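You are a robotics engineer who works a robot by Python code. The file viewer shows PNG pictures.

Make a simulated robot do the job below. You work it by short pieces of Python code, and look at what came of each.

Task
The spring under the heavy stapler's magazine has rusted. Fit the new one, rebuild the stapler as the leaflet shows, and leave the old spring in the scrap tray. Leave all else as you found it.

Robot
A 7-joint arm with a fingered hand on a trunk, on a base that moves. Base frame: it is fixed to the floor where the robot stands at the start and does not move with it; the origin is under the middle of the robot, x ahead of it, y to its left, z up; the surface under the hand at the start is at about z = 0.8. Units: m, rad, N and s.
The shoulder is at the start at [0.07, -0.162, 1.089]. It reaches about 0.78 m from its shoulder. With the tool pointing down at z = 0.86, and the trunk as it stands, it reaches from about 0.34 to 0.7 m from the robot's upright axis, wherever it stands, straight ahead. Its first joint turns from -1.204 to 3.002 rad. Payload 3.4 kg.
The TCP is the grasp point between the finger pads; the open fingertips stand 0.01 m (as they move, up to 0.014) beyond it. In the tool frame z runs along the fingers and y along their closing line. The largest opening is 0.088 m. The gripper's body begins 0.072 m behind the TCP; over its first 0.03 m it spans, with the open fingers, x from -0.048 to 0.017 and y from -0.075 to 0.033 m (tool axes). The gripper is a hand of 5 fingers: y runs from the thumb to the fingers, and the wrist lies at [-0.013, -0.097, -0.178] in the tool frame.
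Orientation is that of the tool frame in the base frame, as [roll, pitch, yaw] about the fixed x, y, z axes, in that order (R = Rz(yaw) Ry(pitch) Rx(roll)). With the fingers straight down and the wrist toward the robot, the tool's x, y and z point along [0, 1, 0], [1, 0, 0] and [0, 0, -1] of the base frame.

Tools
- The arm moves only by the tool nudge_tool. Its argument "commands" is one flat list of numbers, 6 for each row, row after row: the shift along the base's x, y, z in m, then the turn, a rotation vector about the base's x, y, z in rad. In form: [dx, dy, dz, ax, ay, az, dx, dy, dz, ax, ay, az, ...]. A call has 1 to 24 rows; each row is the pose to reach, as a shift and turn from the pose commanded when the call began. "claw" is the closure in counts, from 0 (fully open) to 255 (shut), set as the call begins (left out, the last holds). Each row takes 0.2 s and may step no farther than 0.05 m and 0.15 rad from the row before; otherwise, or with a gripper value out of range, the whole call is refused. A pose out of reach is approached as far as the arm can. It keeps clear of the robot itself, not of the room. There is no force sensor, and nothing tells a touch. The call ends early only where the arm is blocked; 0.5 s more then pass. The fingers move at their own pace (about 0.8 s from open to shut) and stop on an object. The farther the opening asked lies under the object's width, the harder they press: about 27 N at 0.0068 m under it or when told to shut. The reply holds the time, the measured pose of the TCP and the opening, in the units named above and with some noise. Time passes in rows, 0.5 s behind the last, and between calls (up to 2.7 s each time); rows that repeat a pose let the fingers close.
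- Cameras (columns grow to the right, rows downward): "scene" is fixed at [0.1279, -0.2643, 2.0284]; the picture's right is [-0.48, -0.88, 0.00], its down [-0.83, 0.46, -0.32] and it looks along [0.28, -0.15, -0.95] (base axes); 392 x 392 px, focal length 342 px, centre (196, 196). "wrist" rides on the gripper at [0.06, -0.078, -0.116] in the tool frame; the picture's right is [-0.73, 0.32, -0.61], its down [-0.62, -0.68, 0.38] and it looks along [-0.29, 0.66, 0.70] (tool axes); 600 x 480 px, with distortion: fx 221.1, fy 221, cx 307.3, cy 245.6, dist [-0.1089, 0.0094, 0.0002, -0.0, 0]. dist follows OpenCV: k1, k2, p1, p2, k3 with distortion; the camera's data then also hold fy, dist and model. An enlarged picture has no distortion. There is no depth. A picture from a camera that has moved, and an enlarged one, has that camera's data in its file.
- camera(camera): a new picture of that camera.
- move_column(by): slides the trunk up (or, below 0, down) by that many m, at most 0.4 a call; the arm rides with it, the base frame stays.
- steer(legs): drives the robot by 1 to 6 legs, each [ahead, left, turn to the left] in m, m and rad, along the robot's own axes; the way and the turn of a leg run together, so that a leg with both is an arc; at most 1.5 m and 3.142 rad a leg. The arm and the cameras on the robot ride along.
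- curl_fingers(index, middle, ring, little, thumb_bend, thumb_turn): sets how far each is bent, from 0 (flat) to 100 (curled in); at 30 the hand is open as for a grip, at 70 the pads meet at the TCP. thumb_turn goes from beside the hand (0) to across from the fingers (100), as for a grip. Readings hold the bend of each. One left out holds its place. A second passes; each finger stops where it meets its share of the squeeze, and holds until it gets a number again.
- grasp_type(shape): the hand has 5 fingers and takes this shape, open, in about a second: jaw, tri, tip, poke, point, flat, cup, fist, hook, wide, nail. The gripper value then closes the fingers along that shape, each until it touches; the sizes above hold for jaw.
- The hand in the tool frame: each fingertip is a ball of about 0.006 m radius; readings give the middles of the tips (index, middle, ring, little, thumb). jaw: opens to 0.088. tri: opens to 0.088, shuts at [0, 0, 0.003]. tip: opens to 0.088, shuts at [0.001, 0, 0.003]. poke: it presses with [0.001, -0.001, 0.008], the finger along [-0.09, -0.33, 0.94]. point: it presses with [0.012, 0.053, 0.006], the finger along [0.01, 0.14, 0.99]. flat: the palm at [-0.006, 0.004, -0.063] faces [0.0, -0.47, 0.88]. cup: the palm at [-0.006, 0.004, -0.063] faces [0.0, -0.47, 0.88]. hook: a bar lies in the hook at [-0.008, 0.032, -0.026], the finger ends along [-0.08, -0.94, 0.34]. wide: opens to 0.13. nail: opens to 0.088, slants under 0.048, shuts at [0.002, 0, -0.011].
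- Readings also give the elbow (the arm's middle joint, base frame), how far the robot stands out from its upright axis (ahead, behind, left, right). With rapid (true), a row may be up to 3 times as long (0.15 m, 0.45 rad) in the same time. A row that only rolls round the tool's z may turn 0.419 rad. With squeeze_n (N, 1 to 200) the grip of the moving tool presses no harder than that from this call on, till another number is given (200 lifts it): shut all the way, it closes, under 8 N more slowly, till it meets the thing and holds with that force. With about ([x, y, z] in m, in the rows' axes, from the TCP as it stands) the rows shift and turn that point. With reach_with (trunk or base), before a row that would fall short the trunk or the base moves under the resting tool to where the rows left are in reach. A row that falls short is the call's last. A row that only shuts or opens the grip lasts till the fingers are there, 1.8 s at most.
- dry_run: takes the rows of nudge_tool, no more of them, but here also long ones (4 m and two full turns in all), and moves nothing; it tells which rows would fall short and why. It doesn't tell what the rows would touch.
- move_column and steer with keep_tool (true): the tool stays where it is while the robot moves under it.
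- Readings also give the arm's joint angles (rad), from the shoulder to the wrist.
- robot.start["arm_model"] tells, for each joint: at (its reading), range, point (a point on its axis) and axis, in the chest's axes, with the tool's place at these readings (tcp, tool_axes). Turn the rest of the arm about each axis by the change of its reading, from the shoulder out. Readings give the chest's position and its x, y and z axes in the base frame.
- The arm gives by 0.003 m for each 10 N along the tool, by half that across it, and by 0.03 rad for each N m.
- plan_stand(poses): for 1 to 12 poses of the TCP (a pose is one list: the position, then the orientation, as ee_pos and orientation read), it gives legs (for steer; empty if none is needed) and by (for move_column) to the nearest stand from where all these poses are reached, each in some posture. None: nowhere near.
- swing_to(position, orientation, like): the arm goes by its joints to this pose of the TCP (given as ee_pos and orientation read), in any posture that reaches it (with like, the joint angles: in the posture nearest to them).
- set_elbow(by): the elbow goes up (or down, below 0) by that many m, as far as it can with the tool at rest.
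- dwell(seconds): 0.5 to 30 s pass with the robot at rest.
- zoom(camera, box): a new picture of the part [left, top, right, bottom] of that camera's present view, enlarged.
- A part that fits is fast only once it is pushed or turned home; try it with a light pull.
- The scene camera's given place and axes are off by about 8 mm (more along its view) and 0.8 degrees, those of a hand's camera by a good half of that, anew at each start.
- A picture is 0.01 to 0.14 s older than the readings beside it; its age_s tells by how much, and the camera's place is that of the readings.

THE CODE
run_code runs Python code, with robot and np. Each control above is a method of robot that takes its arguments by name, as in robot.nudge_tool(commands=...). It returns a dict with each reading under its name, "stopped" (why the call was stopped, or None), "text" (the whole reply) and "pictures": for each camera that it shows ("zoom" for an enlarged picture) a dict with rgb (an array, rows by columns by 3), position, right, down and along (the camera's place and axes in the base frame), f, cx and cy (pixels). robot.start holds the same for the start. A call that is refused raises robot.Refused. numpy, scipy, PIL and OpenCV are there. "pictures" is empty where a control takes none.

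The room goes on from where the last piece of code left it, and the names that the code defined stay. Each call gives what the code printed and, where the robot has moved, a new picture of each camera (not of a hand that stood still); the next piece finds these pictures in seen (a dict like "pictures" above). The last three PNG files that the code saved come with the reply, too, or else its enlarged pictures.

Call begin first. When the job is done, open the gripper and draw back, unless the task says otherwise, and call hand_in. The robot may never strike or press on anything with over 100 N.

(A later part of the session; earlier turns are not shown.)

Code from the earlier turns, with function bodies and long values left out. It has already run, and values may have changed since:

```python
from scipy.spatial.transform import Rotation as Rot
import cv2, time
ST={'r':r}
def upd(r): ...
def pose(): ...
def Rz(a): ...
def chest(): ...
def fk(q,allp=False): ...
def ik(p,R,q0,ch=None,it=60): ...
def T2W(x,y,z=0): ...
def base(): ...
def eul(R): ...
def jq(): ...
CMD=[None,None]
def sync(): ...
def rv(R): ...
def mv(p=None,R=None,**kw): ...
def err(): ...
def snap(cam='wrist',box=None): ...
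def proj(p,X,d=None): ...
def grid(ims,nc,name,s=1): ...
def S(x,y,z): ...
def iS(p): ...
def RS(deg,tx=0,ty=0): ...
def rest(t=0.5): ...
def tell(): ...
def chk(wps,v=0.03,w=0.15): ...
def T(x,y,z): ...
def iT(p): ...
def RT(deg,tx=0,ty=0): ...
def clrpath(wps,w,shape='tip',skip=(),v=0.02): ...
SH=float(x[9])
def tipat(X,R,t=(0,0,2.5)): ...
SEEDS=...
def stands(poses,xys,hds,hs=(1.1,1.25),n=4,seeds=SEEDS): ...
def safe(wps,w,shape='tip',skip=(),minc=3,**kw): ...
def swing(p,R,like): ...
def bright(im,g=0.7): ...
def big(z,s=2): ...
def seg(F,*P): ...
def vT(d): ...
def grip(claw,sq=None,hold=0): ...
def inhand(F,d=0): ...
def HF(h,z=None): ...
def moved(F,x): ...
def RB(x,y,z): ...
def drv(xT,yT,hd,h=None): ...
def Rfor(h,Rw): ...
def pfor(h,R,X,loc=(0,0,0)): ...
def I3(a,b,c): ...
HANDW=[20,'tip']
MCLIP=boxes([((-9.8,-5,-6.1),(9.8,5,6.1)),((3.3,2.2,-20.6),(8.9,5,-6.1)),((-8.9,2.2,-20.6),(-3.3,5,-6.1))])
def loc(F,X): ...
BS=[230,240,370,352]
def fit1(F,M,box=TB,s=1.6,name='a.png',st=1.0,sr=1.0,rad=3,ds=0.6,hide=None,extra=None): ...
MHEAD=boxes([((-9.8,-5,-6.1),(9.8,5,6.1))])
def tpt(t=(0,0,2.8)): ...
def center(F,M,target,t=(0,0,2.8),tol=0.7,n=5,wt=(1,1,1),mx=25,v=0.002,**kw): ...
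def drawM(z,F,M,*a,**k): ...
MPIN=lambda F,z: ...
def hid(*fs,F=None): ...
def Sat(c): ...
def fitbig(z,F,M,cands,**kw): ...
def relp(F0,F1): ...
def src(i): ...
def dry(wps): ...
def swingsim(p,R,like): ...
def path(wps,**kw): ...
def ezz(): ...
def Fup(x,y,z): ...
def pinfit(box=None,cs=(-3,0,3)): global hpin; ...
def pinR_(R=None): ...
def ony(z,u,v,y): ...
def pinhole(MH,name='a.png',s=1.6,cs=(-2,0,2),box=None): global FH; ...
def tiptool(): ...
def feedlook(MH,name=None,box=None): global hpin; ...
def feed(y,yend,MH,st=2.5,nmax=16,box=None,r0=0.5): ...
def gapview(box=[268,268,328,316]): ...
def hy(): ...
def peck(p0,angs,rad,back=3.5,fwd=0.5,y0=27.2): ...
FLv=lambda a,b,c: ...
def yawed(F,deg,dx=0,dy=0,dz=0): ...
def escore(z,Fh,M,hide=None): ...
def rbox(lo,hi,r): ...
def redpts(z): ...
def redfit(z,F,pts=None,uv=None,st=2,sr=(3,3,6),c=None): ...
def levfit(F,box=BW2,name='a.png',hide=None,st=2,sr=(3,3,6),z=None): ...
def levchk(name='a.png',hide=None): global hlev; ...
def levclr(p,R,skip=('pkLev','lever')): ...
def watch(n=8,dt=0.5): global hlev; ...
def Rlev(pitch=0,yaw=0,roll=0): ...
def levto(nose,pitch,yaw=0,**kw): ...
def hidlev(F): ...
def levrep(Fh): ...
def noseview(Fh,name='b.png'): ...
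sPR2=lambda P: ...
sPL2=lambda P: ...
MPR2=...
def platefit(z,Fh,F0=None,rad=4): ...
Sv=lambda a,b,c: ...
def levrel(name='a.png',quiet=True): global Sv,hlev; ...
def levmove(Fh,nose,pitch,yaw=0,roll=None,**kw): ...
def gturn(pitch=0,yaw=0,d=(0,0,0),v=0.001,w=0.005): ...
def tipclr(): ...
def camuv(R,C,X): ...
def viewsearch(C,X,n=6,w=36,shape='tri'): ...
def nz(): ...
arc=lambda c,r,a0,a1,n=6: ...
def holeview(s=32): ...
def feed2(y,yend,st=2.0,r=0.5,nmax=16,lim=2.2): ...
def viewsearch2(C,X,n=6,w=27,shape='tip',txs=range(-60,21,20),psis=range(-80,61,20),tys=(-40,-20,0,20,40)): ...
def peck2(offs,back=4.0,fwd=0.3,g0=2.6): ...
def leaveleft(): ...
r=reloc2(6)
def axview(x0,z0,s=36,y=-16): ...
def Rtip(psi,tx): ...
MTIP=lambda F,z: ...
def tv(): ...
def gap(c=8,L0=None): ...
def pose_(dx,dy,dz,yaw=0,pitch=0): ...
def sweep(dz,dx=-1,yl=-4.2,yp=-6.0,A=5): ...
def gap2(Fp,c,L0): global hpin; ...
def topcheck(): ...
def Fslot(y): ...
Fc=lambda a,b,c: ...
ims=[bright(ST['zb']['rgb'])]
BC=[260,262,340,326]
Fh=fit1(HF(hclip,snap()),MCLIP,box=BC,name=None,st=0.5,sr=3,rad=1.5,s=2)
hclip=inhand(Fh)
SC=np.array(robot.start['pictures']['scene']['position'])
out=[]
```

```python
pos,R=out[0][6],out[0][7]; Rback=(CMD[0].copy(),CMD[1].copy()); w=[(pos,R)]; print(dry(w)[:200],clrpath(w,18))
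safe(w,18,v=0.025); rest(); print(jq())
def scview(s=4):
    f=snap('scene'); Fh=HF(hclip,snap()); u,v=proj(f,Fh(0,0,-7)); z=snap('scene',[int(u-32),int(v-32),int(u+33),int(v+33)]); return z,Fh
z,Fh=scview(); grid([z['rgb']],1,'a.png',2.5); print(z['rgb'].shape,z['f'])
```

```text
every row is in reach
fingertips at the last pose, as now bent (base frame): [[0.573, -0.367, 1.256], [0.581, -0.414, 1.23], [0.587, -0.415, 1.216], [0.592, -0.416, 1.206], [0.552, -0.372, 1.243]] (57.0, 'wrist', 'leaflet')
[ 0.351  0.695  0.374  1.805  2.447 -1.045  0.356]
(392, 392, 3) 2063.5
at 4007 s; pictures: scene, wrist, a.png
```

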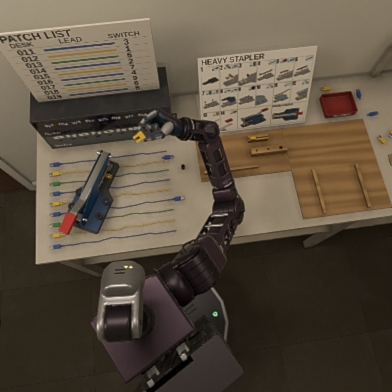

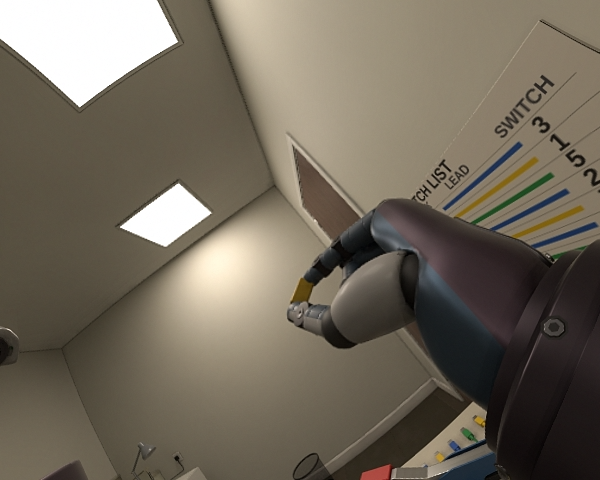

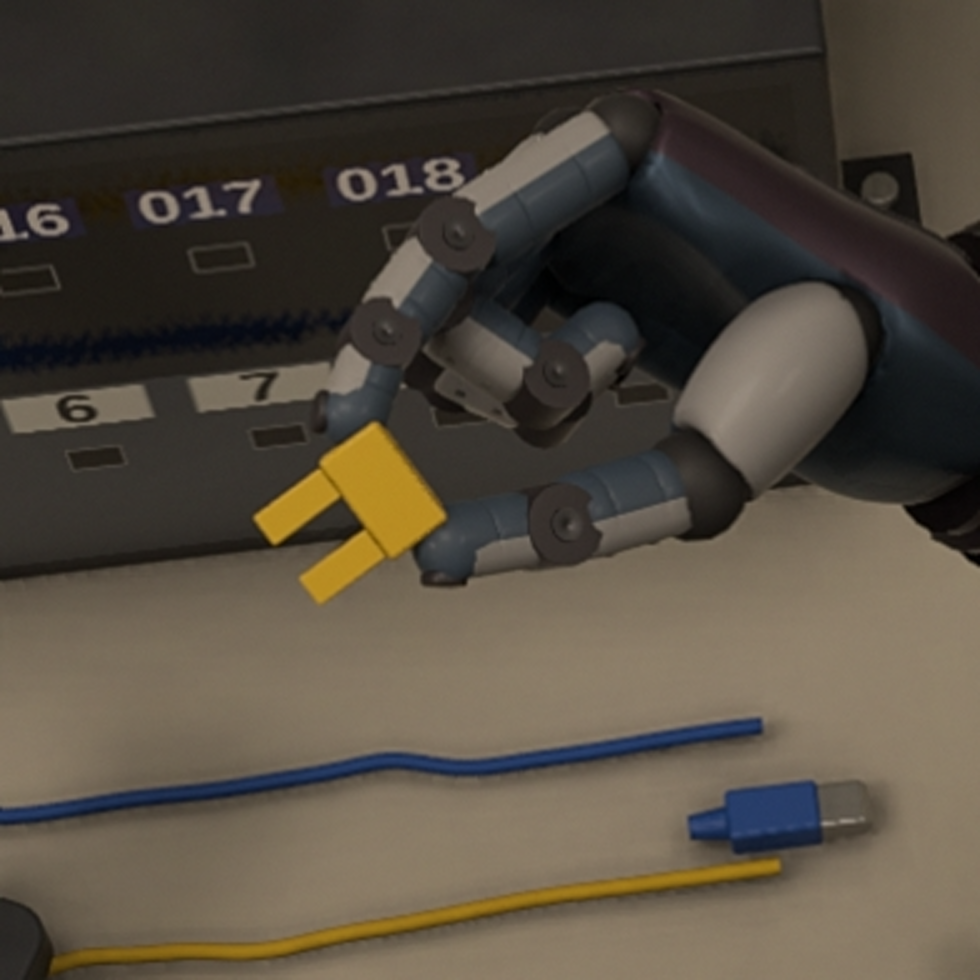

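```python
def ymask(z):
    im=z['rgb'].astype(np.float32); return np.clip(((im[...,0]+im[...,1])/2-1.6*im[...,2]-10)/50,0,1)
def scfit(z,Fh):
    m=ymask(z); m=m*(cv2.dilate((m>0.9).astype(np.uint8),np.ones((5,5)))>0); u0,v0=proj(z,Fh(0,0,-7)); yy,xx=np.mgrid[:m.shape[0],:m.shape[1]]; m=m*(np.hypot(xx-u0,yy-v0)<80)
    c=np.array([(m*xx).sum(),(m*yy).sum()])/m.sum(); J=np.c_[proj(z,Fh(1,0,-7))-(u0,v0),proj(z,Fh(0,0,-6))-(u0,v0)]; d=np.linalg.solve(J,c-proj(z,Fh(0,5,-5.3)))
    F0=moved(Fh,[d[0],0,d[1],0,0,0]); ST['z']=z
    return fitbig(z,F0,dict(L=seg(I3,(-9.8,5,6.1),(9.8,5,6.1),(9.8,5,-6.1),(8.9,5,-6.1),(8.9,5,-20.6),(3.3,5,-20.6),(3.3,5,-6.1),(-3.3,5,-6.1),(-3.3,5,-20.6),(-8.9,5,-20.6),(-8.9,5,-6.1),(-9.8,5,-6.1),(-9.8,5,6.1))),[(0,0,0,0,r,0) for r in (-9,-6,-3,0,3,6)],st=(1,0.01,1),sr=(0.01,4,0.01),rad=1.5,ds=0.4)
ims=[]
for i in range(3):
    z,Fh=scview(); Fq=scfit(z,Fh); print(relp(Fh,Fq)); rest()
zb=big(z,3); drawM(zb,Fq,MCLIP); u,v=proj(zb,Fq(0,0,-7)).astype(int); grid([zb['rgb'][v-250:v+250,u-250:u+250]],1,'a.png',1.6)
```

```text
(array([ 10.5,   0. , -20.1]), array([-0., -3.,  0.]))
(array([ 10.5,   0. , -20.1]), array([-0., -3.,  0.]))
(array([ 10.5,   0. , -20.1]), array([-0., -3.,  0.]))
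at 4009 s; pictures: scene, wrist, a.png
```

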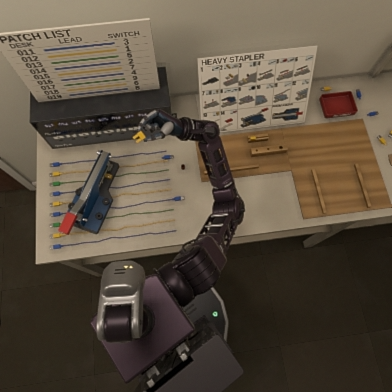

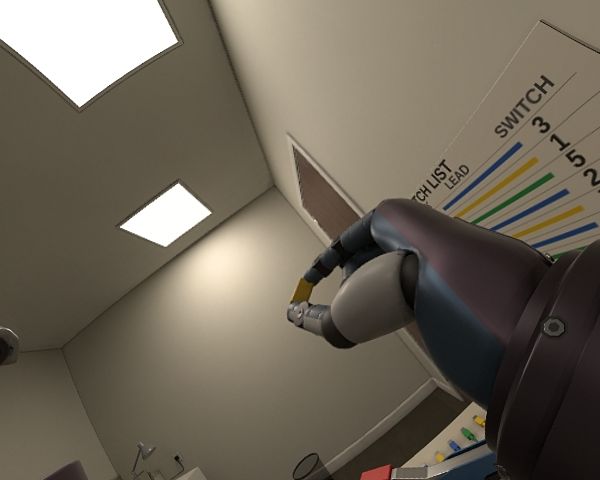

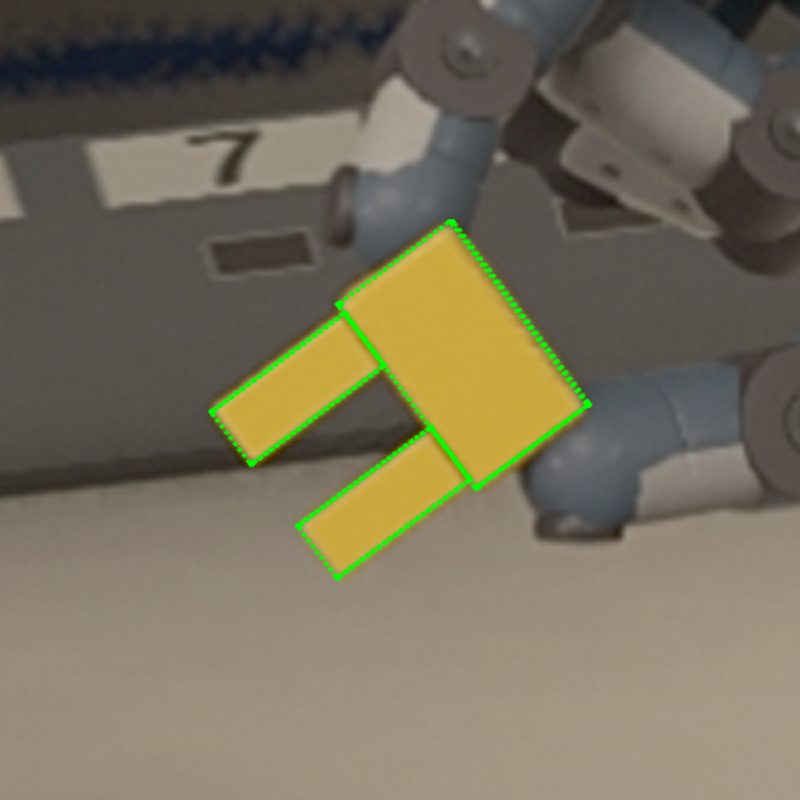

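```python
CB=[((-9.8,-5,-6.1),(9.8,5,6.1)),((3.3,2.2,-20.6),(8.9,5,-6.1)),((-8.9,2.2,-20.6),(-3.3,5,-6.1))]
def silh(z,F,shape,ss=4):
    g=np.zeros((shape[0]*ss,shape[1]*ss),np.uint8)
    for lo,hi in CB:
        q=proj(z,np.array([F(a,b,c) for a in(lo[0],hi[0]) for b in(lo[1],hi[1]) for c in(lo[2],hi[2])])); cv2.fillConvexPoly(g,(cv2.convexHull(((q+0.5)*ss-0.5).astype(np.float32))*16).astype(np.int32),255,shift=4)
    return cv2.resize(g,shape[::-1],interpolation=cv2.INTER_AREA)/255.
def silfit(z,F,axis,angs):
    m=ymask(z).astype(np.float32); best=[]
    for a in angs:
        x=np.zeros(6); x[3+axis]=a; g=cv2.GaussianBlur(silh(z,moved(F,x),m.shape).astype(np.float32),(0,0),0.8); ys,xs=np.nonzero(g>0.01); t=g[ys.min()-4:ys.max()+5,xs.min()-4:xs.max()+5]
        r=cv2.matchTemplate(cv2.resize(m,None,fx=3,fy=3,interpolation=cv2.INTER_CUBIC),cv2.resize(t,None,fx=3,fy=3,interpolation=cv2.INTER_CUBIC),cv2.TM_CCOEFF_NORMED); best.append((round(float(r.max()),4),a))
    return sorted(best)[::-1][:4]
z,Fh=scview(); print(silfit(z,Fh,1,np.arange(-7,2,0.5)))
Rv=CMD[1].copy(); zc=Fh(0,0,1)-Fh(0,0,0); zc/=np.linalg.norm(zc)
for a in (-90,-70,70,90):
    R=Rot.from_rotvec(zc*np.radians(a)).as_matrix()@Rv; print(a,chk([(CMD[0],R)]))
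```

```text
[(1.0, np.float64(1.5)), (1.0, np.float64(1.0)), (1.0, np.float64(0.5)), (1.0, np.float64(0.0))]
-90 (0.252, 0.979, array([-0.19,  1.47,  0.83,  2.09,  2.  , -1.16,  2.26]))
-70 (0.361, 0.979, array([-0.12,  1.27,  0.75,  2.15,  1.93, -0.99,  1.97]))
70 (-0.306, 0.975, array([ 1.13,  0.63, -0.15,  0.65,  2.86, -1.41, -0.8 ]))
90 (-0.481, 0.975, array([ 1.32,  0.63, -0.18,  0.1 ,  2.78, -1.41, -1.08]))
at 4009 s; pictures: 5025_zoom.png
```

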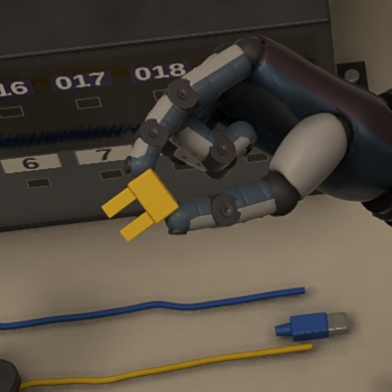

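```python
def silfit(z,F,axis,angs):
    m=ymask(z).astype(np.float32); best=[]
    for a in angs:
        x=np.zeros(6); x[3+axis]=a; g=cv2.GaussianBlur(silh(z,moved(F,x),m.shape).astype(np.float32),(0,0),0.8); ys,xs=np.nonzero(g>0.01); t=g[ys.min()-4:ys.max()+5,xs.min()-4:xs.max()+5]
        r=cv2.matchTemplate(cv2.resize(m,None,fx=3,fy=3,interpolation=cv2.INTER_CUBIC),cv2.resize(t,None,fx=3,fy=3,interpolation=cv2.INTER_CUBIC),cv2.TM_SQDIFF); best.append((round(float(r.min())/9,1),float(a)))
    return sorted(best)[:4]
bb=silfit(z,Fh,1,np.arange(-7,2,0.5)); print(bb)
z=snap('wrist',BC); ST['z']=z; F0=HF(hclip,z); hclip=inhand(moved(F0,[0,0,0,0,bb[0][1],0]))
R=Rot.from_rotvec(zc*np.radians(-88)).as_matrix()@Rv; w=[(CMD[0],R)]; print(dry(w)[:30]); safe(w,18); rest(); z,Fh=scview(); d=SC-Fh(0,0,0); print(loc(Fh,SC)/np.linalg.norm(loc(Fh,SC)))
zb=big(z,3); zb['rgb']=bright(zb['rgb']).copy(); drawM(zb,Fh,MCLIP); grid([zb['rgb']],1,'a.png')
```

```text
[(61.4, -3.0), (62.8, -3.5), (63.3, -2.5), (64.6, -4.0)]
every row is in reach
fingerti
[-0.9978  0.0327  0.0579]
at 4012 s; pictures: scene, wrist, a.png
```

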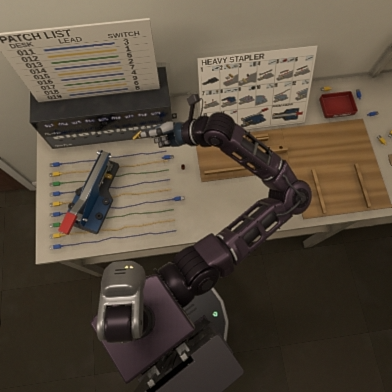

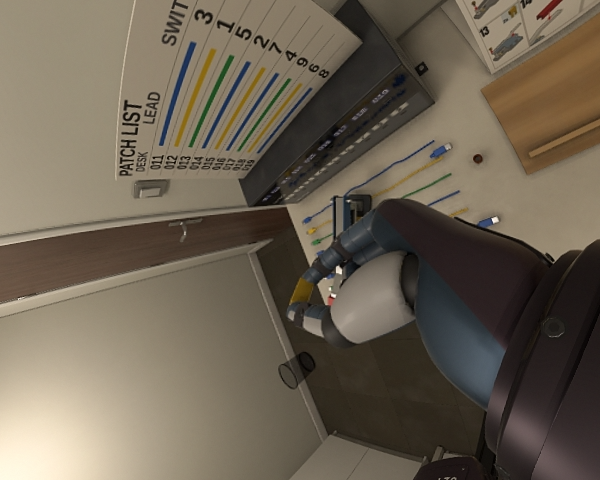

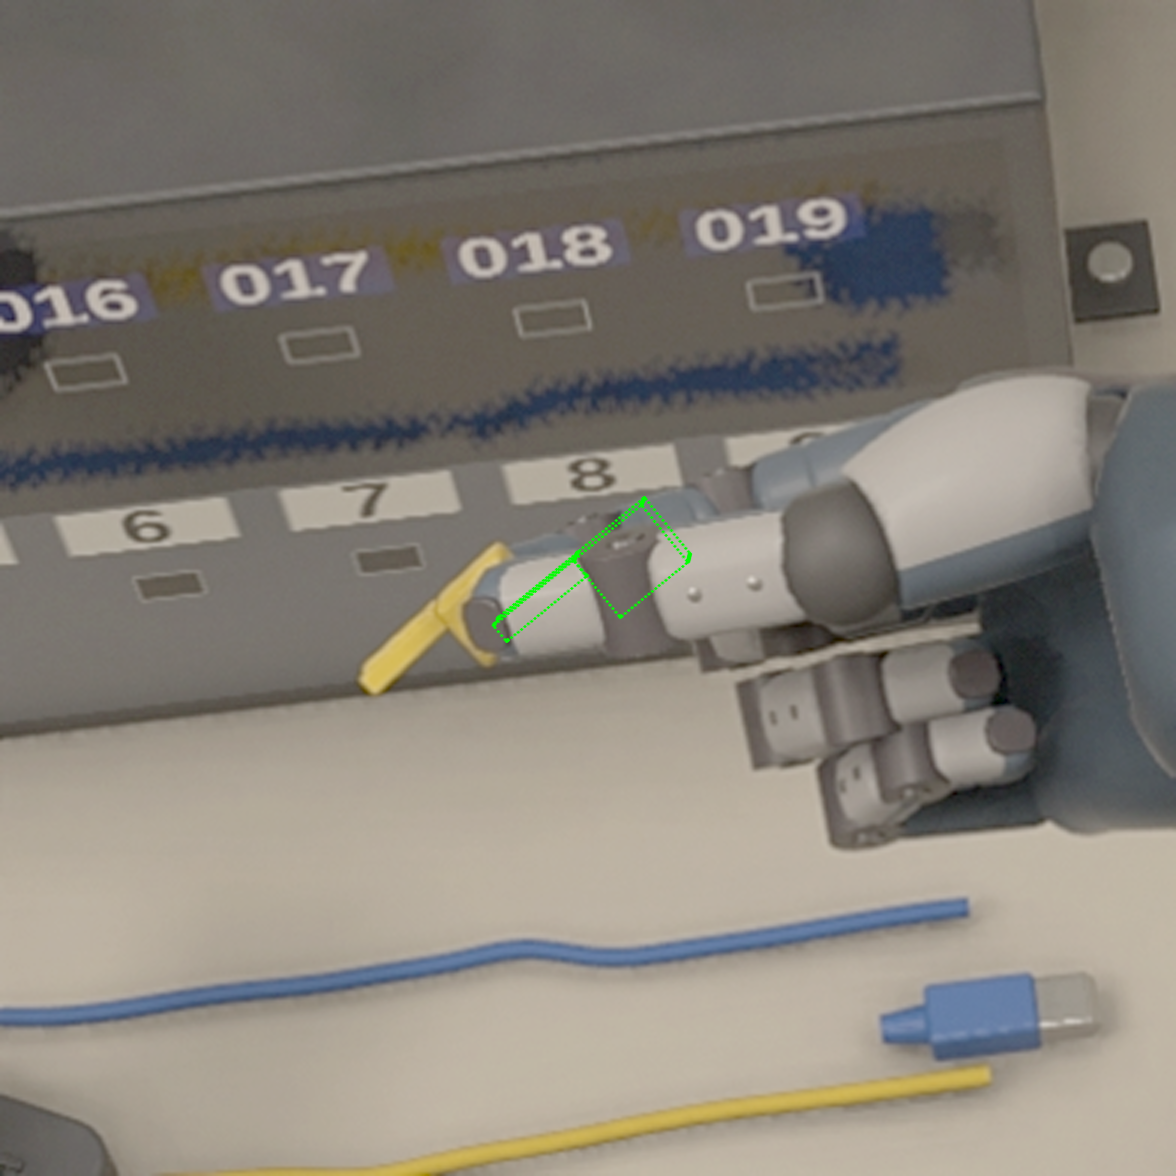

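```python
z=snap('wrist',BC); ST['z']=z; F0=HF(hclip,z); hclip=inhand(moved(F0,[0,0,0,-3.1,0,0]))
safe([(CMD[0],Rv),Rback],18,v=0.025); print(jq())
Rs=Rfor(hclip,Rz(SH)); print(np.degrees(rv(Rs@RS(0,31).T)).round(1))
o=stands([(tipat(S(-61.5,-22,64),Rs),Rs),(tipat(S(-61.5,-50,120),Rs),Rs),(tipat(S(-40,-90,200),Rs),Rs)],[(x,y) for x in (0.08,0.12,0.165) for y in (0.3,0.4)],[-15,0],hs=(1.25,),n=5,seeds=SEEDS[:1])
```

```text
[-0.374  2.248  0.407  2.25   1.332 -0.998  1.515]
[-1.1 -1.6  1.3]
    (0.61, 0.08, 0.4, 0, 1.25, [0.58, 1.18, -1.19, 1.74, 0.23, -0.47, 1.91])
    (0.6, 0.08, 0.4, -15, 1.25, [0.8, 0.85, -1.31, 1.6, 0.48, -0.52, 1.53])
    (0.58, 0.12, 0.4, -15, 1.25, [0.72, 0.95, -1.28, 1.76, 0.36, -0.55, 1.64])
    (0.48, 0.12, 0.4, 0, 1.25, [0.47, 1.26, -1.17, 1.88, 0.05, -0.49, 2.1])
    (0.47, 0.08, 0.3, -15, 1.25, [0.75, 0.67, -1.3, 1.73, 0.24, -0.79, 1.73])
at 4019 s; pictures: scene, wrist, 5034_zoom.png
```

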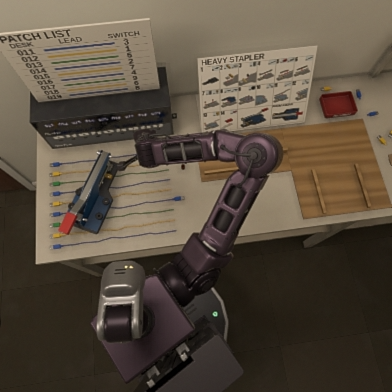

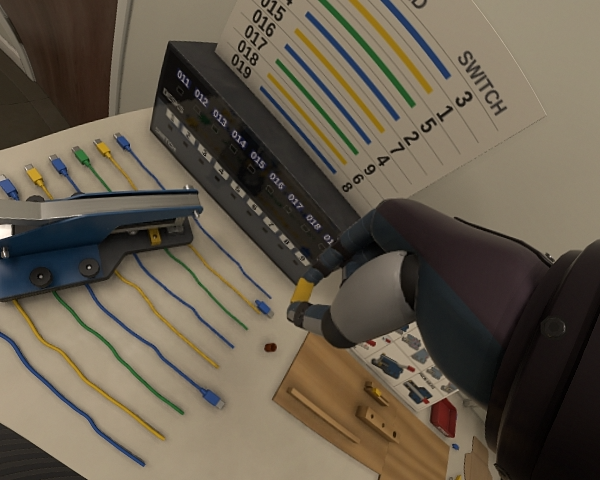

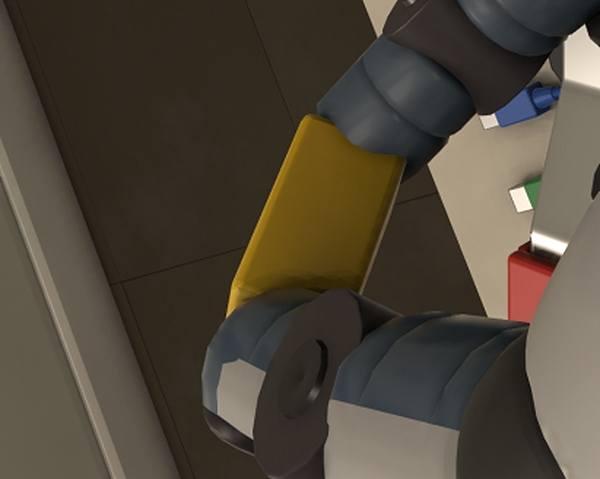

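```python
drv(0.11,0.4,-8,1.25); print(jq(),iS(pose()[0]),ST['r']['elbow'] if 'elbow' in ST['r'] else '')
p=tipat(S(-40,-100,230),Rs); print(chk([(p,Rs)]),clrpath([(p,Rs)],18),dry([(p,Rs)])[:60]); print(ik(p,Rs,np.array([0.65,1.0,-1.25,1.7,0.35,-0.5,1.7])))
```

```text
base [ 0.2564  0.3318 -0.521 ] T [0.1158 0.403 ]
[-0.37   2.244  0.41   2.25   1.335 -1.002  1.51 ] [-94.2928 -75.6317 357.2   ] [0.2085, -0.0939, 1.4258]
(0.273, 1.138, array([-0.73,  1.84,  0.29,  2.  ,  0.85, -0.32,  1.66])) (33.0, 'cam', 'lever') every row is in reach
fingertips at the last pose, as now be
(array([ 0.8872,  1.4558, -1.1034,  1.9961,  1.0724, -0.6035,  1.227 ]), np.float64(2.435541875787129e-16), np.float64(0.5172189519616999))
at 4025 s; pictures: scene, wrist
```

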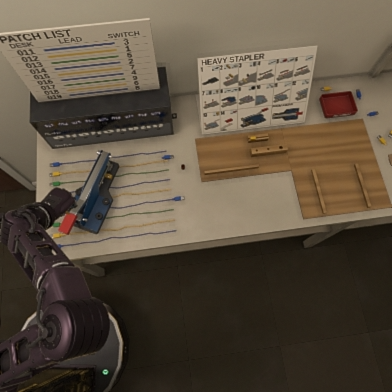

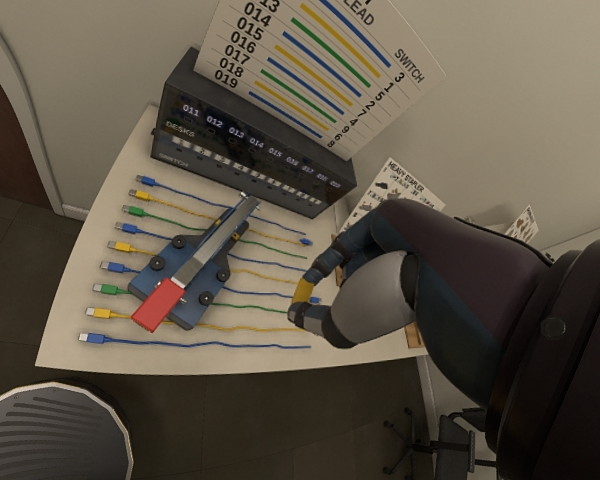

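```python
safe([(p,Rs)],18,v=0.025); print(jq(),ST['r']['elbow'])
upd(robot.set_elbow(by=-0.15)); print(jq(),ST['r']['elbow']); sync()
LEG=(0,5,-20.6)
w=[(pfor(hclip,Rs,S(-61.5,-70,110),LEG),Rs),(pfor(hclip,Rs,S(-61.5,-34,66),LEG),Rs)]; print(chk(w+[(pfor(hclip,Rs,S(-61.5,-16,44),LEG),Rs)]),clrpath(w,18)); safe(w,18,v=0.015); rest(); print(jq())
Fh=HF(hclip,snap()); zb=big(snap('wrist',BS),2); zb['rgb']=bright(zb['rgb']).copy(); ST['z']=zb; drawM(zb,HF(hclip,zb),MHEAD); drawM(zb,S,MPR2,(255,0,0)); drawM(zb,Sat((-61.5,22,52.3)),MPIN,(255,255,0),hide=hid(sPR2,sPL2)); grid([zb['rgb']],1,'a.png')
```

```text
[-0.77   1.812  0.361  1.998  0.904 -0.356  1.585] [0.1609, -0.1369, 1.2902]
[-0.97   1.731  0.644  2.002  1.011 -0.452  1.417] [0.1503, -0.14, 1.2628]
(-0.179, 1.059, array([-1.15,  2.27,  0.41,  1.92, -0.42, -0.66,  3.  ])) (21.3, 'index', 'plateR')
Traceback (most recent call last):
  File "code456", line 4, in <module>
    w=[(pfor(hclip,Rs,S(-61.5,-70,110),LEG),Rs),(pfor(hclip,Rs,S(-61.5,-34,66),LEG),Rs)]; print(chk(w+[(pfor(hclip,Rs,S(-61.5,-16,44),LEG),Rs)]),clrpath(w,18)); safe(w,18,v=0.015); rest(); print(jq())
                                                                                                                                                                 ~~~~^^^^^^^^^^^^^^
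  File "code38", line 17, in safe
    if c[0]<0.02 or c[1]<0.9 or k[0]<minc: raise Exception('unsafe %s %s'%(c,k))
                                           ^^^^^^^^^^^^^^^^^^^^^^^^^^^^^^^^^^^^^
Exception: unsafe (-0.129, 1.059, array([-1.15,  2.2 ,  0.39,  1.93, -0.43, -0.58,  3.  ])) (21.3, 'index', 'plateR')
at 4028 s; pictures: scene, wrist
```

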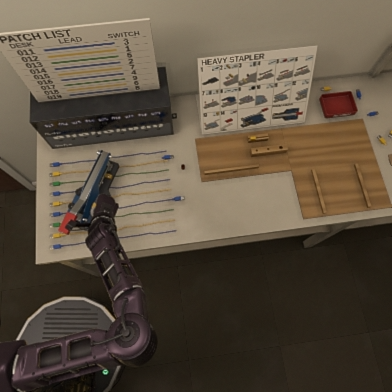

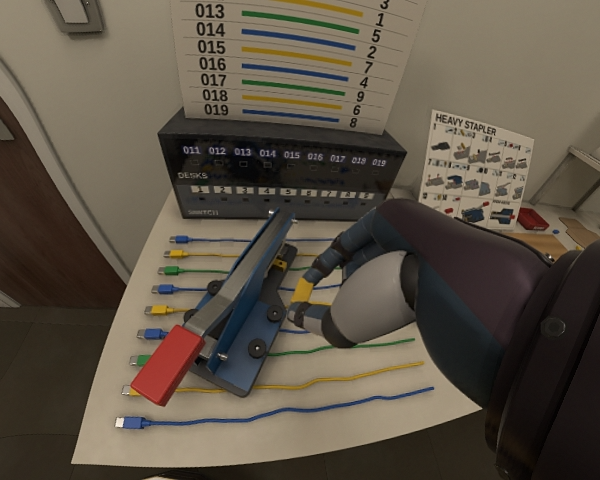

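```python
safe([(p+[0,0,0.09],Rs)],18); like=[0.89,1.45,-1.1,2.0,1.07,-0.6,1.23]; print(swingsim(CMD[0]+T2W(0.02,0,0),Rs,np.array(like)))
swing(CMD[0]+T2W(0.02,0,0),Rs,like); print(jq(),ST['r']['grip_width'])
w=[(pfor(hclip,Rs,S(-61.5,-70,110),LEG),Rs),(pfor(hclip,Rs,S(-61.5,-34,66),LEG),Rs)]; print(chk(w+[(pfor(hclip,Rs,S(-61.5,-16,44),LEG),Rs)]),clrpath(w,18)); safe(w,18,v=0.015); rest(); print(jq())
zb=big(snap('wrist',BS),2); zb['rgb']=bright(zb['rgb']).copy(); ST['z']=zb; drawM(zb,HF(hclip,zb),MHEAD); drawM(zb,S,MPR2,(255,0,0)); drawM(zb,Sat((-61.5,22,52.3)),MPIN,(255,255,0),hide=hid(sPR2,sPL2)); grid([zb['rgb']],1,'a.png')
```

```text
[ 1.14  1.41 -1.03  1.96  1.31 -0.88  1.09] 0.53 tcp [547.   7. 314.] [579.  47. 322.] elbow [147. -76. 428.] [191. -74. 476.]
None
[-0.653  1.792  0.658  1.962  1.438 -0.688  1.157] 0.013
(-0.141, 1.043, array([-1.15,  2.26,  0.4 ,  1.93, -0.39, -0.62,  3.  ])) (21.3, 'index', 'plateR')
Traceback (most recent call last):
  File "code457", line 3, in <module>
    w=[(pfor(hclip,Rs,S(-61.5,-70,110),LEG),Rs),(pfor(hclip,Rs,S(-61.5,-34,66),LEG),Rs)]; print(chk(w+[(pfor(hclip,Rs,S(-61.5,-16,44),LEG),Rs)]),clrpath(w,18)); safe(w,18,v=0.015); rest(); print(jq())
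                                                                                                                                                                 ~~~~^^^^^^^^^^^^^^
  File "code38", line 17, in safe
    if c[0]<0.02 or c[1]<0.9 or k[0]<minc: raise Exception('unsafe %s %s'%(c,k))
                                           ^^^^^^^^^^^^^^^^^^^^^^^^^^^^^^^^^^^^^
Exception: unsafe (-0.087, 1.043, array([-1.15,  2.19,  0.37,  1.95, -0.39, -0.55,  3.  ])) (21.3, 'index', 'plateR')
at 4032 s; pictures: scene, wrist
```

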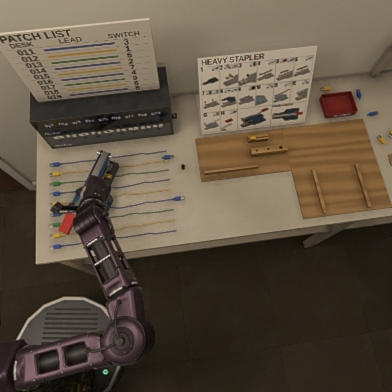

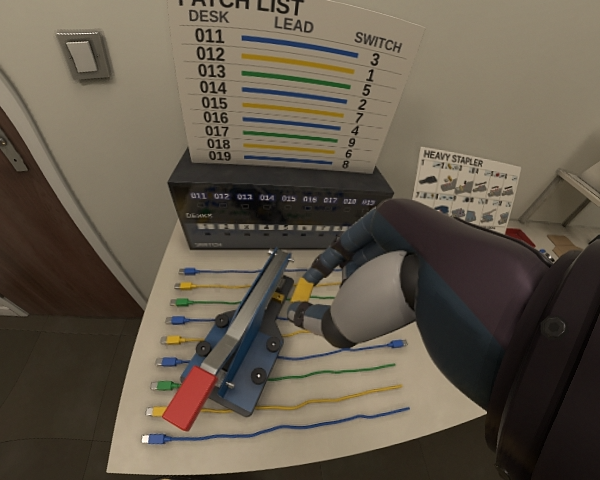

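```python
wf=w+[(pfor(hclip,Rs,S(-61.5,-16,44),LEG),Rs)]; print(dry(wf)); print(ST['r']['elbow'],ST['r']['chest position'])
for lk in ([0.6,1.18,-1.19,1.74,0.23,-0.47,1.9],):
    for P_ in (CMD[0],p,wf[0][0]): print(ik(P_,Rs,np.array(lk)))
```

```text
would fall short: row 2, 3 (row 2: joint 1 at its end (1 is at the shoulder); short by 0.017 m and 0.0 rad; another posture of the arm reaches the last pose; with reach_with the robot looks for a place from which the rows are in reach)
fingertips at the last pose, as now bent (base frame): [[0.591, -0.108, 0.866], [0.555, -0.12, 0.905], [0.543, -0.128, 0.903], [0.534, -0.136, 0.902], [0.573, -0.089, 0.866]]
[0.1521, -0.1329, 1.2789] [0.257, 0.3292, 1.2258]
(array([ 1.3035,  1.4162, -1.1345,  1.9571,  1.3573, -0.9269,  1.0871]), np.float64(2.2887833992611187e-16), np.float64(0.48681231296597127))
(array([ 0.9571,  1.4765, -1.1031,  2.0168,  1.1433, -0.6564,  1.1933]), np.float64(3.152427400121712e-16), np.float64(0.496488410161084))
(array([ 0.6264,  1.3523, -1.053 ,  1.9939,  0.6694, -0.5295,  1.5086]), np.float64(2.3551386880256624e-16), np.float64(0.519418733684526))
at 4032 s; pictures: scene, wrist
```

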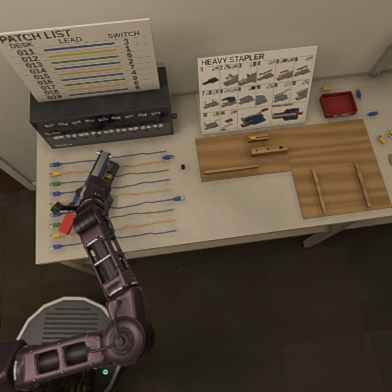

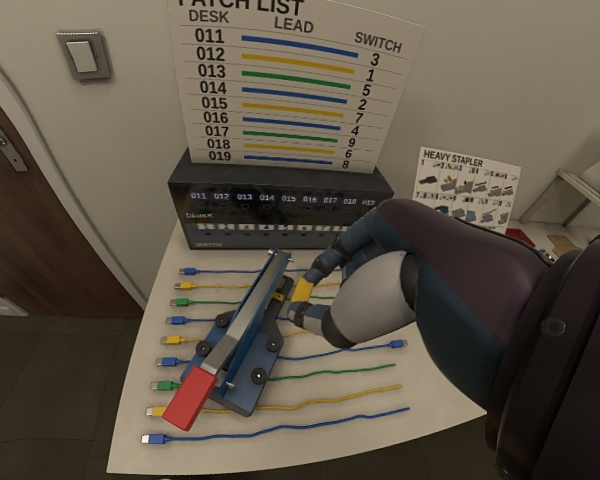

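```python
ph=S(90,-70,290); q,e,m=ik(ph,Rs,np.array([0.9,1.2,-1.3,1.5,1.2,-0.7,1.0])); print(q,e,m,iT(ph)); swingsim(ph,Rs,q)
r=robot.swing_to(position=[float(a) for a in ph],orientation=eul(Rs),like=[float(a) for a in q]); upd(r); CMD[0],CMD[1]=ph.copy(),Rs; print(r['text'][:300]); print(jq())
```

```text
[ 1.3288  1.0775 -1.1792  1.4077  1.4096 -0.8772  0.7936] 5.551115123125783e-17 0.5364882838957119 [688.4151  11.353  290.    ]
[ 1.34  1.08 -1.2   1.41  1.42 -0.87  0.79] 0.54 tcp [560. -75. 259.] [688.  45. 324.] elbow [148. -77. 366.] [292. -48. 479.]
Traceback (most recent call last):
  File "code459", line 2, in <module>
    r=robot.swing_to(position=[float(a) for a in ph],orientation=eul(Rs),like=[float(a) for a in q]); upd(r); CMD[0],CMD[1]=ph.copy(),Rs; print(r['text'][:300]); print(jq())
Refused: it found no way there; nothing moved
at 4032 s; pictures: scene, wrist
```

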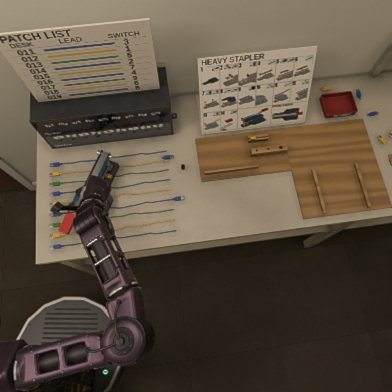

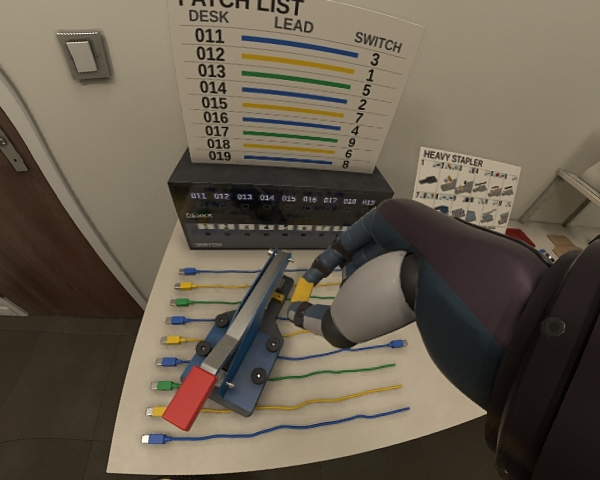

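```python
import inspect
print(jq(),ST['r']['elbow'],ST['r']['chest position'],base())
b=base(); iRB=lambda p:Rz(-b[2])@(np.array(p)-[b[0],b[1],0])
print('hand',iRB(pose()[0]),'elbow',iRB(ST['r']['elbow']))
def selfmotion(p,R,q0,dz=-0.2,n=60):
    cp,cR=chest(); q,e,m=ik(p,R,q0,it=12); out=[]
    pl=cR.T@(p-cp);Rl=cR.T@R
    for k in range(n):
        fp,fR,pts,axs=fk(q,True)
        e=np.r_[pl-fp,0.3*cv2.Rodrigues(Rl@fR.T)[0].ravel()]
        J=np.vstack([np.cross(axs,fp-pts).T,0.3*axs.T]); N=np.linalg.svd(J)[2][-1]
        dzq=np.array([np.cross(axs[i],pts[3]-pts[i])[2] if i<3 else 0 for i in range(7)])@N
        N=N*np.sign(dzq)*np.sign(dz)
        q=q+np.linalg.pinv(J)@e+0.06*N
        if k%10==0: out.append((q.round(2).tolist(),(cR@pts[3]+cp)[2].round(3)))
    return out
for tgt in [RB(0.42,-0.25,1.13),RB(0.38,-0.3,1.13),RB(0.36,-0.35,1.13)]:
    c=chk([(tgt,Rs)]); print(iT(tgt).round(),c,clrpath([(tgt,Rs)],18))
    for o in selfmotion(tgt,Rs,c[2]): print('    ',o)
```

```text
[-0.653  1.792  0.658  1.962  1.438 -0.688  1.157] [0.1521, -0.1329, 1.2789] [0.257, 0.3292, 1.2258] [ 0.2564  0.3318 -0.521 ]
hand [ 0.5093 -0.2894  1.1223] elbow [ 0.1408 -0.455   1.2789]
[496.  96. 330.] (0.152, 1.199, array([-0.23,  1.46,  0.51,  2.36,  1.28, -1.09,  1.3 ])) (57.0, 'wrist', 'leaflet')
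     ([-0.19, 1.45, 0.47, 2.36, 1.28, -1.1, 1.3], np.float64(1.2))
     ([0.18, 1.21, 0.26, 2.36, 1.24, -1.37, 1.21], np.float64(1.14))
     ([0.39, 0.86, 0.31, 2.36, 1.14, -1.76, 1.05], np.float64(1.061))
     ([0.55, 0.52, 0.43, 2.36, 0.97, -2.12, 0.84], np.float64(1.018))
     ([0.62, 0.4, 0.48, 2.36, 0.87, -2.24, 0.73], np.float64(1.013))
     ([0.62, 0.4, 0.48, 2.36, 0.87, -2.24, 0.73], np.float64(1.013))
[449.  52. 330.] (0.154, 1.142, array([-0.52,  1.21,  0.97,  2.35,  1.43, -1.26,  1.01])) (57.0, 'wrist', 'leaflet')
     ([-0.51, 1.21, 0.96, 2.35, 1.42, -1.26, 1.01], np.float64(1.146))
     ([-0.07, 1.04, 0.72, 2.35, 1.36, -1.55, 0.96], np.float64(1.09))
     ([0.27, 0.78, 0.66, 2.35, 1.25, -1.92, 0.86], np.float64(1.035))
     ([0.55, 0.5, 0.71, 2.35, 1.06, -2.28, 0.67], np.float64(1.014))
     ([0.55, 0.5, 0.71, 2.35, 1.06, -2.28, 0.67], np.float64(1.014))
     ([0.55, 0.5, 0.71, 2.35, 1.06, -2.28, 0.67], np.float64(1.014))
[422.   5. 330.] (0.121, 1.131, array([-0.66,  1.12,  1.17,  2.23,  1.55, -1.29,  0.77])) (57.0, 'wrist', 'leaflet')
     ([-0.63, 1.12, 1.16, 2.23, 1.54, -1.31, 0.77], np.float64(1.134))
     ([-0.19, 0.99, 0.94, 2.23, 1.45, -1.6, 0.75], np.float64(1.08))
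     ([0.21, 0.78, 0.85, 2.23, 1.32, -1.96, 0.68], np.float64(1.033))
     ([0.47, 0.61, 0.86, 2.23, 1.15, -2.25, 0.56], np.float64(1.019))
     ([0.47, 0.61, 0.86, 2.23, 1.15, -2.25, 0.56], np.float64(1.019))
     ([0.47, 0.61, 0.86, 2.23, 1.15, -2.25, 0.56], np.float64(1.019))
at 4032 s; pictures: none, as the robot has not moved
```

```python
safe([(RB(0.43,-0.25,1.11),Rs)],18,v=0.025); print(jq(),ST['r']['elbow'])
upd(robot.set_elbow(by=-0.05)); print(jq(),ST['r']['elbow'],ST['r']['grip_width']); sync()
LEG=(0,5,-20.6)
w=[(pfor(hclip,Rs,S(-61.5,-70,150),LEG),Rs),(pfor(hclip,Rs,S(-61.5,-70,110),LEG),Rs),(pfor(hclip,Rs,S(-61.5,-34,66),LEG),Rs)]
wf=w+[(pfor(hclip,Rs,S(-61.5,-16,44),LEG),Rs)]
print(chk(wf),clrpath(w,18)); print(dry(wf))
```

```text
[-0.524  1.538  0.658  2.344  1.197 -0.949  1.372] [0.1033, -0.121, 1.2175]
[-0.524  1.536  0.658  2.342  1.201 -0.949  1.367] [0.1016, -0.1213, 1.219] 0.013
(-0.142, 1.043, array([-1.15,  2.26,  0.4 ,  1.93, -0.39, -0.62,  3.  ])) (21.3, 'index', 'plateR')
every row is in reach
fingertips at the last pose, as now bent (base frame): [[0.59, -0.108, 0.866], [0.554, -0.119, 0.906], [0.542, -0.128, 0.904], [0.534, -0.135, 0.903], [0.572, -0.089, 0.866]]
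at 4034 s; pictures: scene, wrist
```

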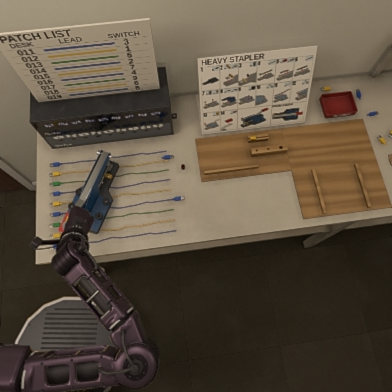

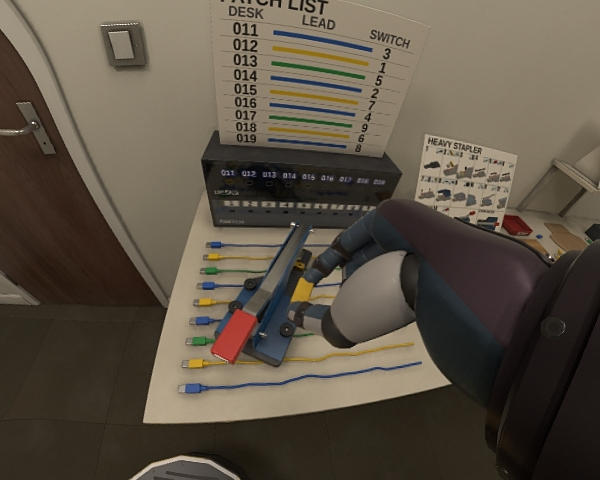

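```python
tg=RB(0.43,-0.25,1.03); print(iS(tg),clrpath([(tg,Rs)],18),chk([(tg,Rs)]))
path([(tg,Rs)],v=0.02); print(jq(),ST['r']['elbow'])
print(chk(wf),clrpath(w,18)); print(dry(wf))
```

```text
[-110.2485  -80.7241  230.    ] (57.0, 'wrist', 'leaflet') (0.173, 1.135, array([-0.4 ,  1.49,  0.22,  2.32,  0.89, -0.76,  1.46]))
[-0.642  1.531  0.445  2.33   0.878 -0.735  1.504] [0.1026, -0.1221, 1.2121]
(-0.141, 1.043, array([-1.15,  2.26,  0.4 ,  1.93, -0.39, -0.62,  3.  ])) (21.3, 'index', 'plateR')
every row is in reach
fingertips at the last pose, as now bent (base frame): [[0.59, -0.108, 0.866], [0.554, -0.119, 0.906], [0.542, -0.128, 0.904], [0.534, -0.135, 0.903], [0.572, -0.089, 0.866]]
at 4036 s; pictures: scene, wrist
```

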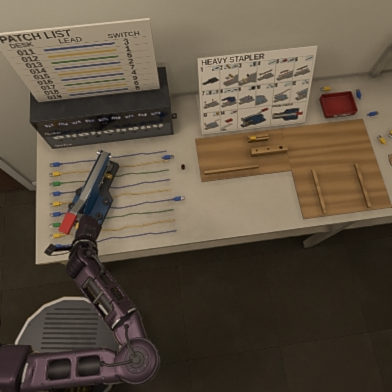

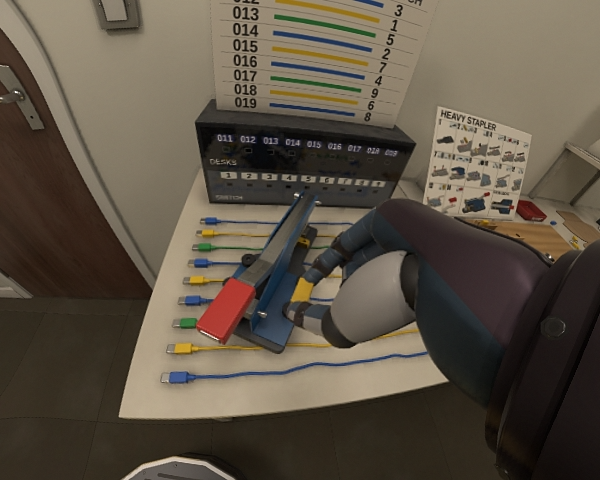

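```python
for o in selfmotion(CMD[0],Rs,jq(),n=50): print('    ',o)
r=upd(robot.set_elbow(by=-0.08)); print(r['text'][:400]); print(jq(),ST['r']['elbow'],ST['r']['grip_width'])
```

```text
([-0.53, 1.52, 0.33, 2.32, 0.88, -0.73, 1.5], np.float64(1.209))
     ([-0.19, 1.29, 0.14, 2.32, 0.96, -0.94, 1.28], np.float64(1.151))
     ([-0.04, 0.93, 0.24, 2.32, 0.96, -1.29, 1.01], np.float64(1.055))
     ([0.12, 0.58, 0.37, 2.32, 0.88, -1.63, 0.75], np.float64(0.982))
     ([0.28, 0.25, 0.53, 2.32, 0.71, -1.93, 0.46], np.float64(0.95))
time_s: 4036.7
ee_pos: [0.5058, -0.0987, 1.0312]
orientation: [3.103, -0.55, 0.758]
grip_width: 0.0129
shape: tip
bend: [64.0, 100.0, 100.0, 100.0, 62.0, 100.0]
fingertips: [[0.0007, 0.0117, 0.001], [-0.0072, -0.0015, -0.0489], [-0.0209, -0.0038, -0.0547], [-0.031, -0.0044, -0.0605], [0.0015, -0.0141, 0.0019]]
joint angles: [-0.176, 1.272, 0.145, 2.327, 0.96, -0.97, 1.262]
elbow: [0.1003, -0.1038,
[-0.176  1.272  0.145  2.327  0.96  -0.97   1.262] [0.1003, -0.1038, 1.1363] 0.0129
at 4037 s; pictures: scene, wrist
```

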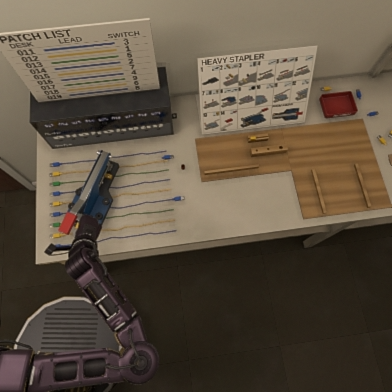

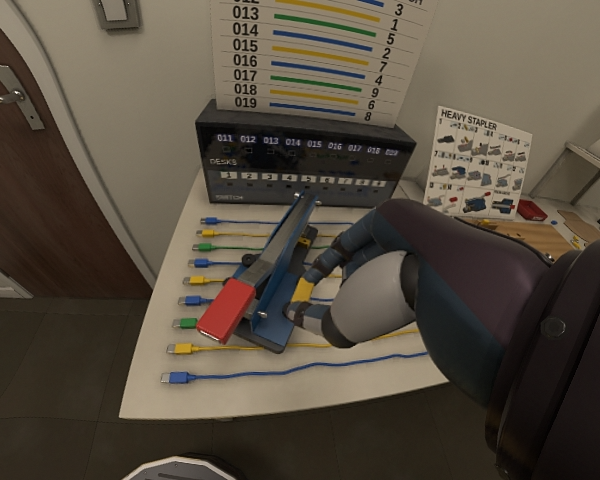

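```python
print(chk(wf),clrpath(w,18)); print(dry(wf)[:100])
safe(w[:2],18,v=0.015); print(jq(),ST['r']['elbow']); print(chk(wf[2:]))
safe(w[2:],18,v=0.01); rest(); tell()
zb=big(snap('wrist',BS),2); zb['rgb']=bright(zb['rgb']).copy(); ST['z']=zb; drawM(zb,HF(hclip,zb),MHEAD); drawM(zb,S,MPR2,(255,0,0)); drawM(zb,Sat((-61.5,22,52.3)),MPIN,(255,255,0),hide=hid(sPR2,sPL2)); grid([zb['rgb']],1,'a.png')
```

```text
(0.277, 0.973, array([ 0.17,  0.89, -0.47,  1.87,  0.59, -0.75,  1.13])) (21.3, 'index', 'plateR')
every row is in reach
fingertips at the last pose, as now bent (base frame): [[0.59, -0.108, 0.866],
[ 0.044  1.068 -0.215  2.     0.841 -0.813  1.044] [0.1337, -0.0909, 1.0725]
(0.556, 0.973, array([ 0.14,  0.84, -0.4 ,  1.87,  0.61, -0.78,  1.06]))
S [-59.6 -42.7  90. ] err [-0.3 -0.2  0.7] [0.08 0.05 0.12] grip 0.0129 q [ 0.103  0.892 -0.316  1.925  0.681 -0.826  1.033]
at 4042 s; pictures: scene, wrist, a.png
```

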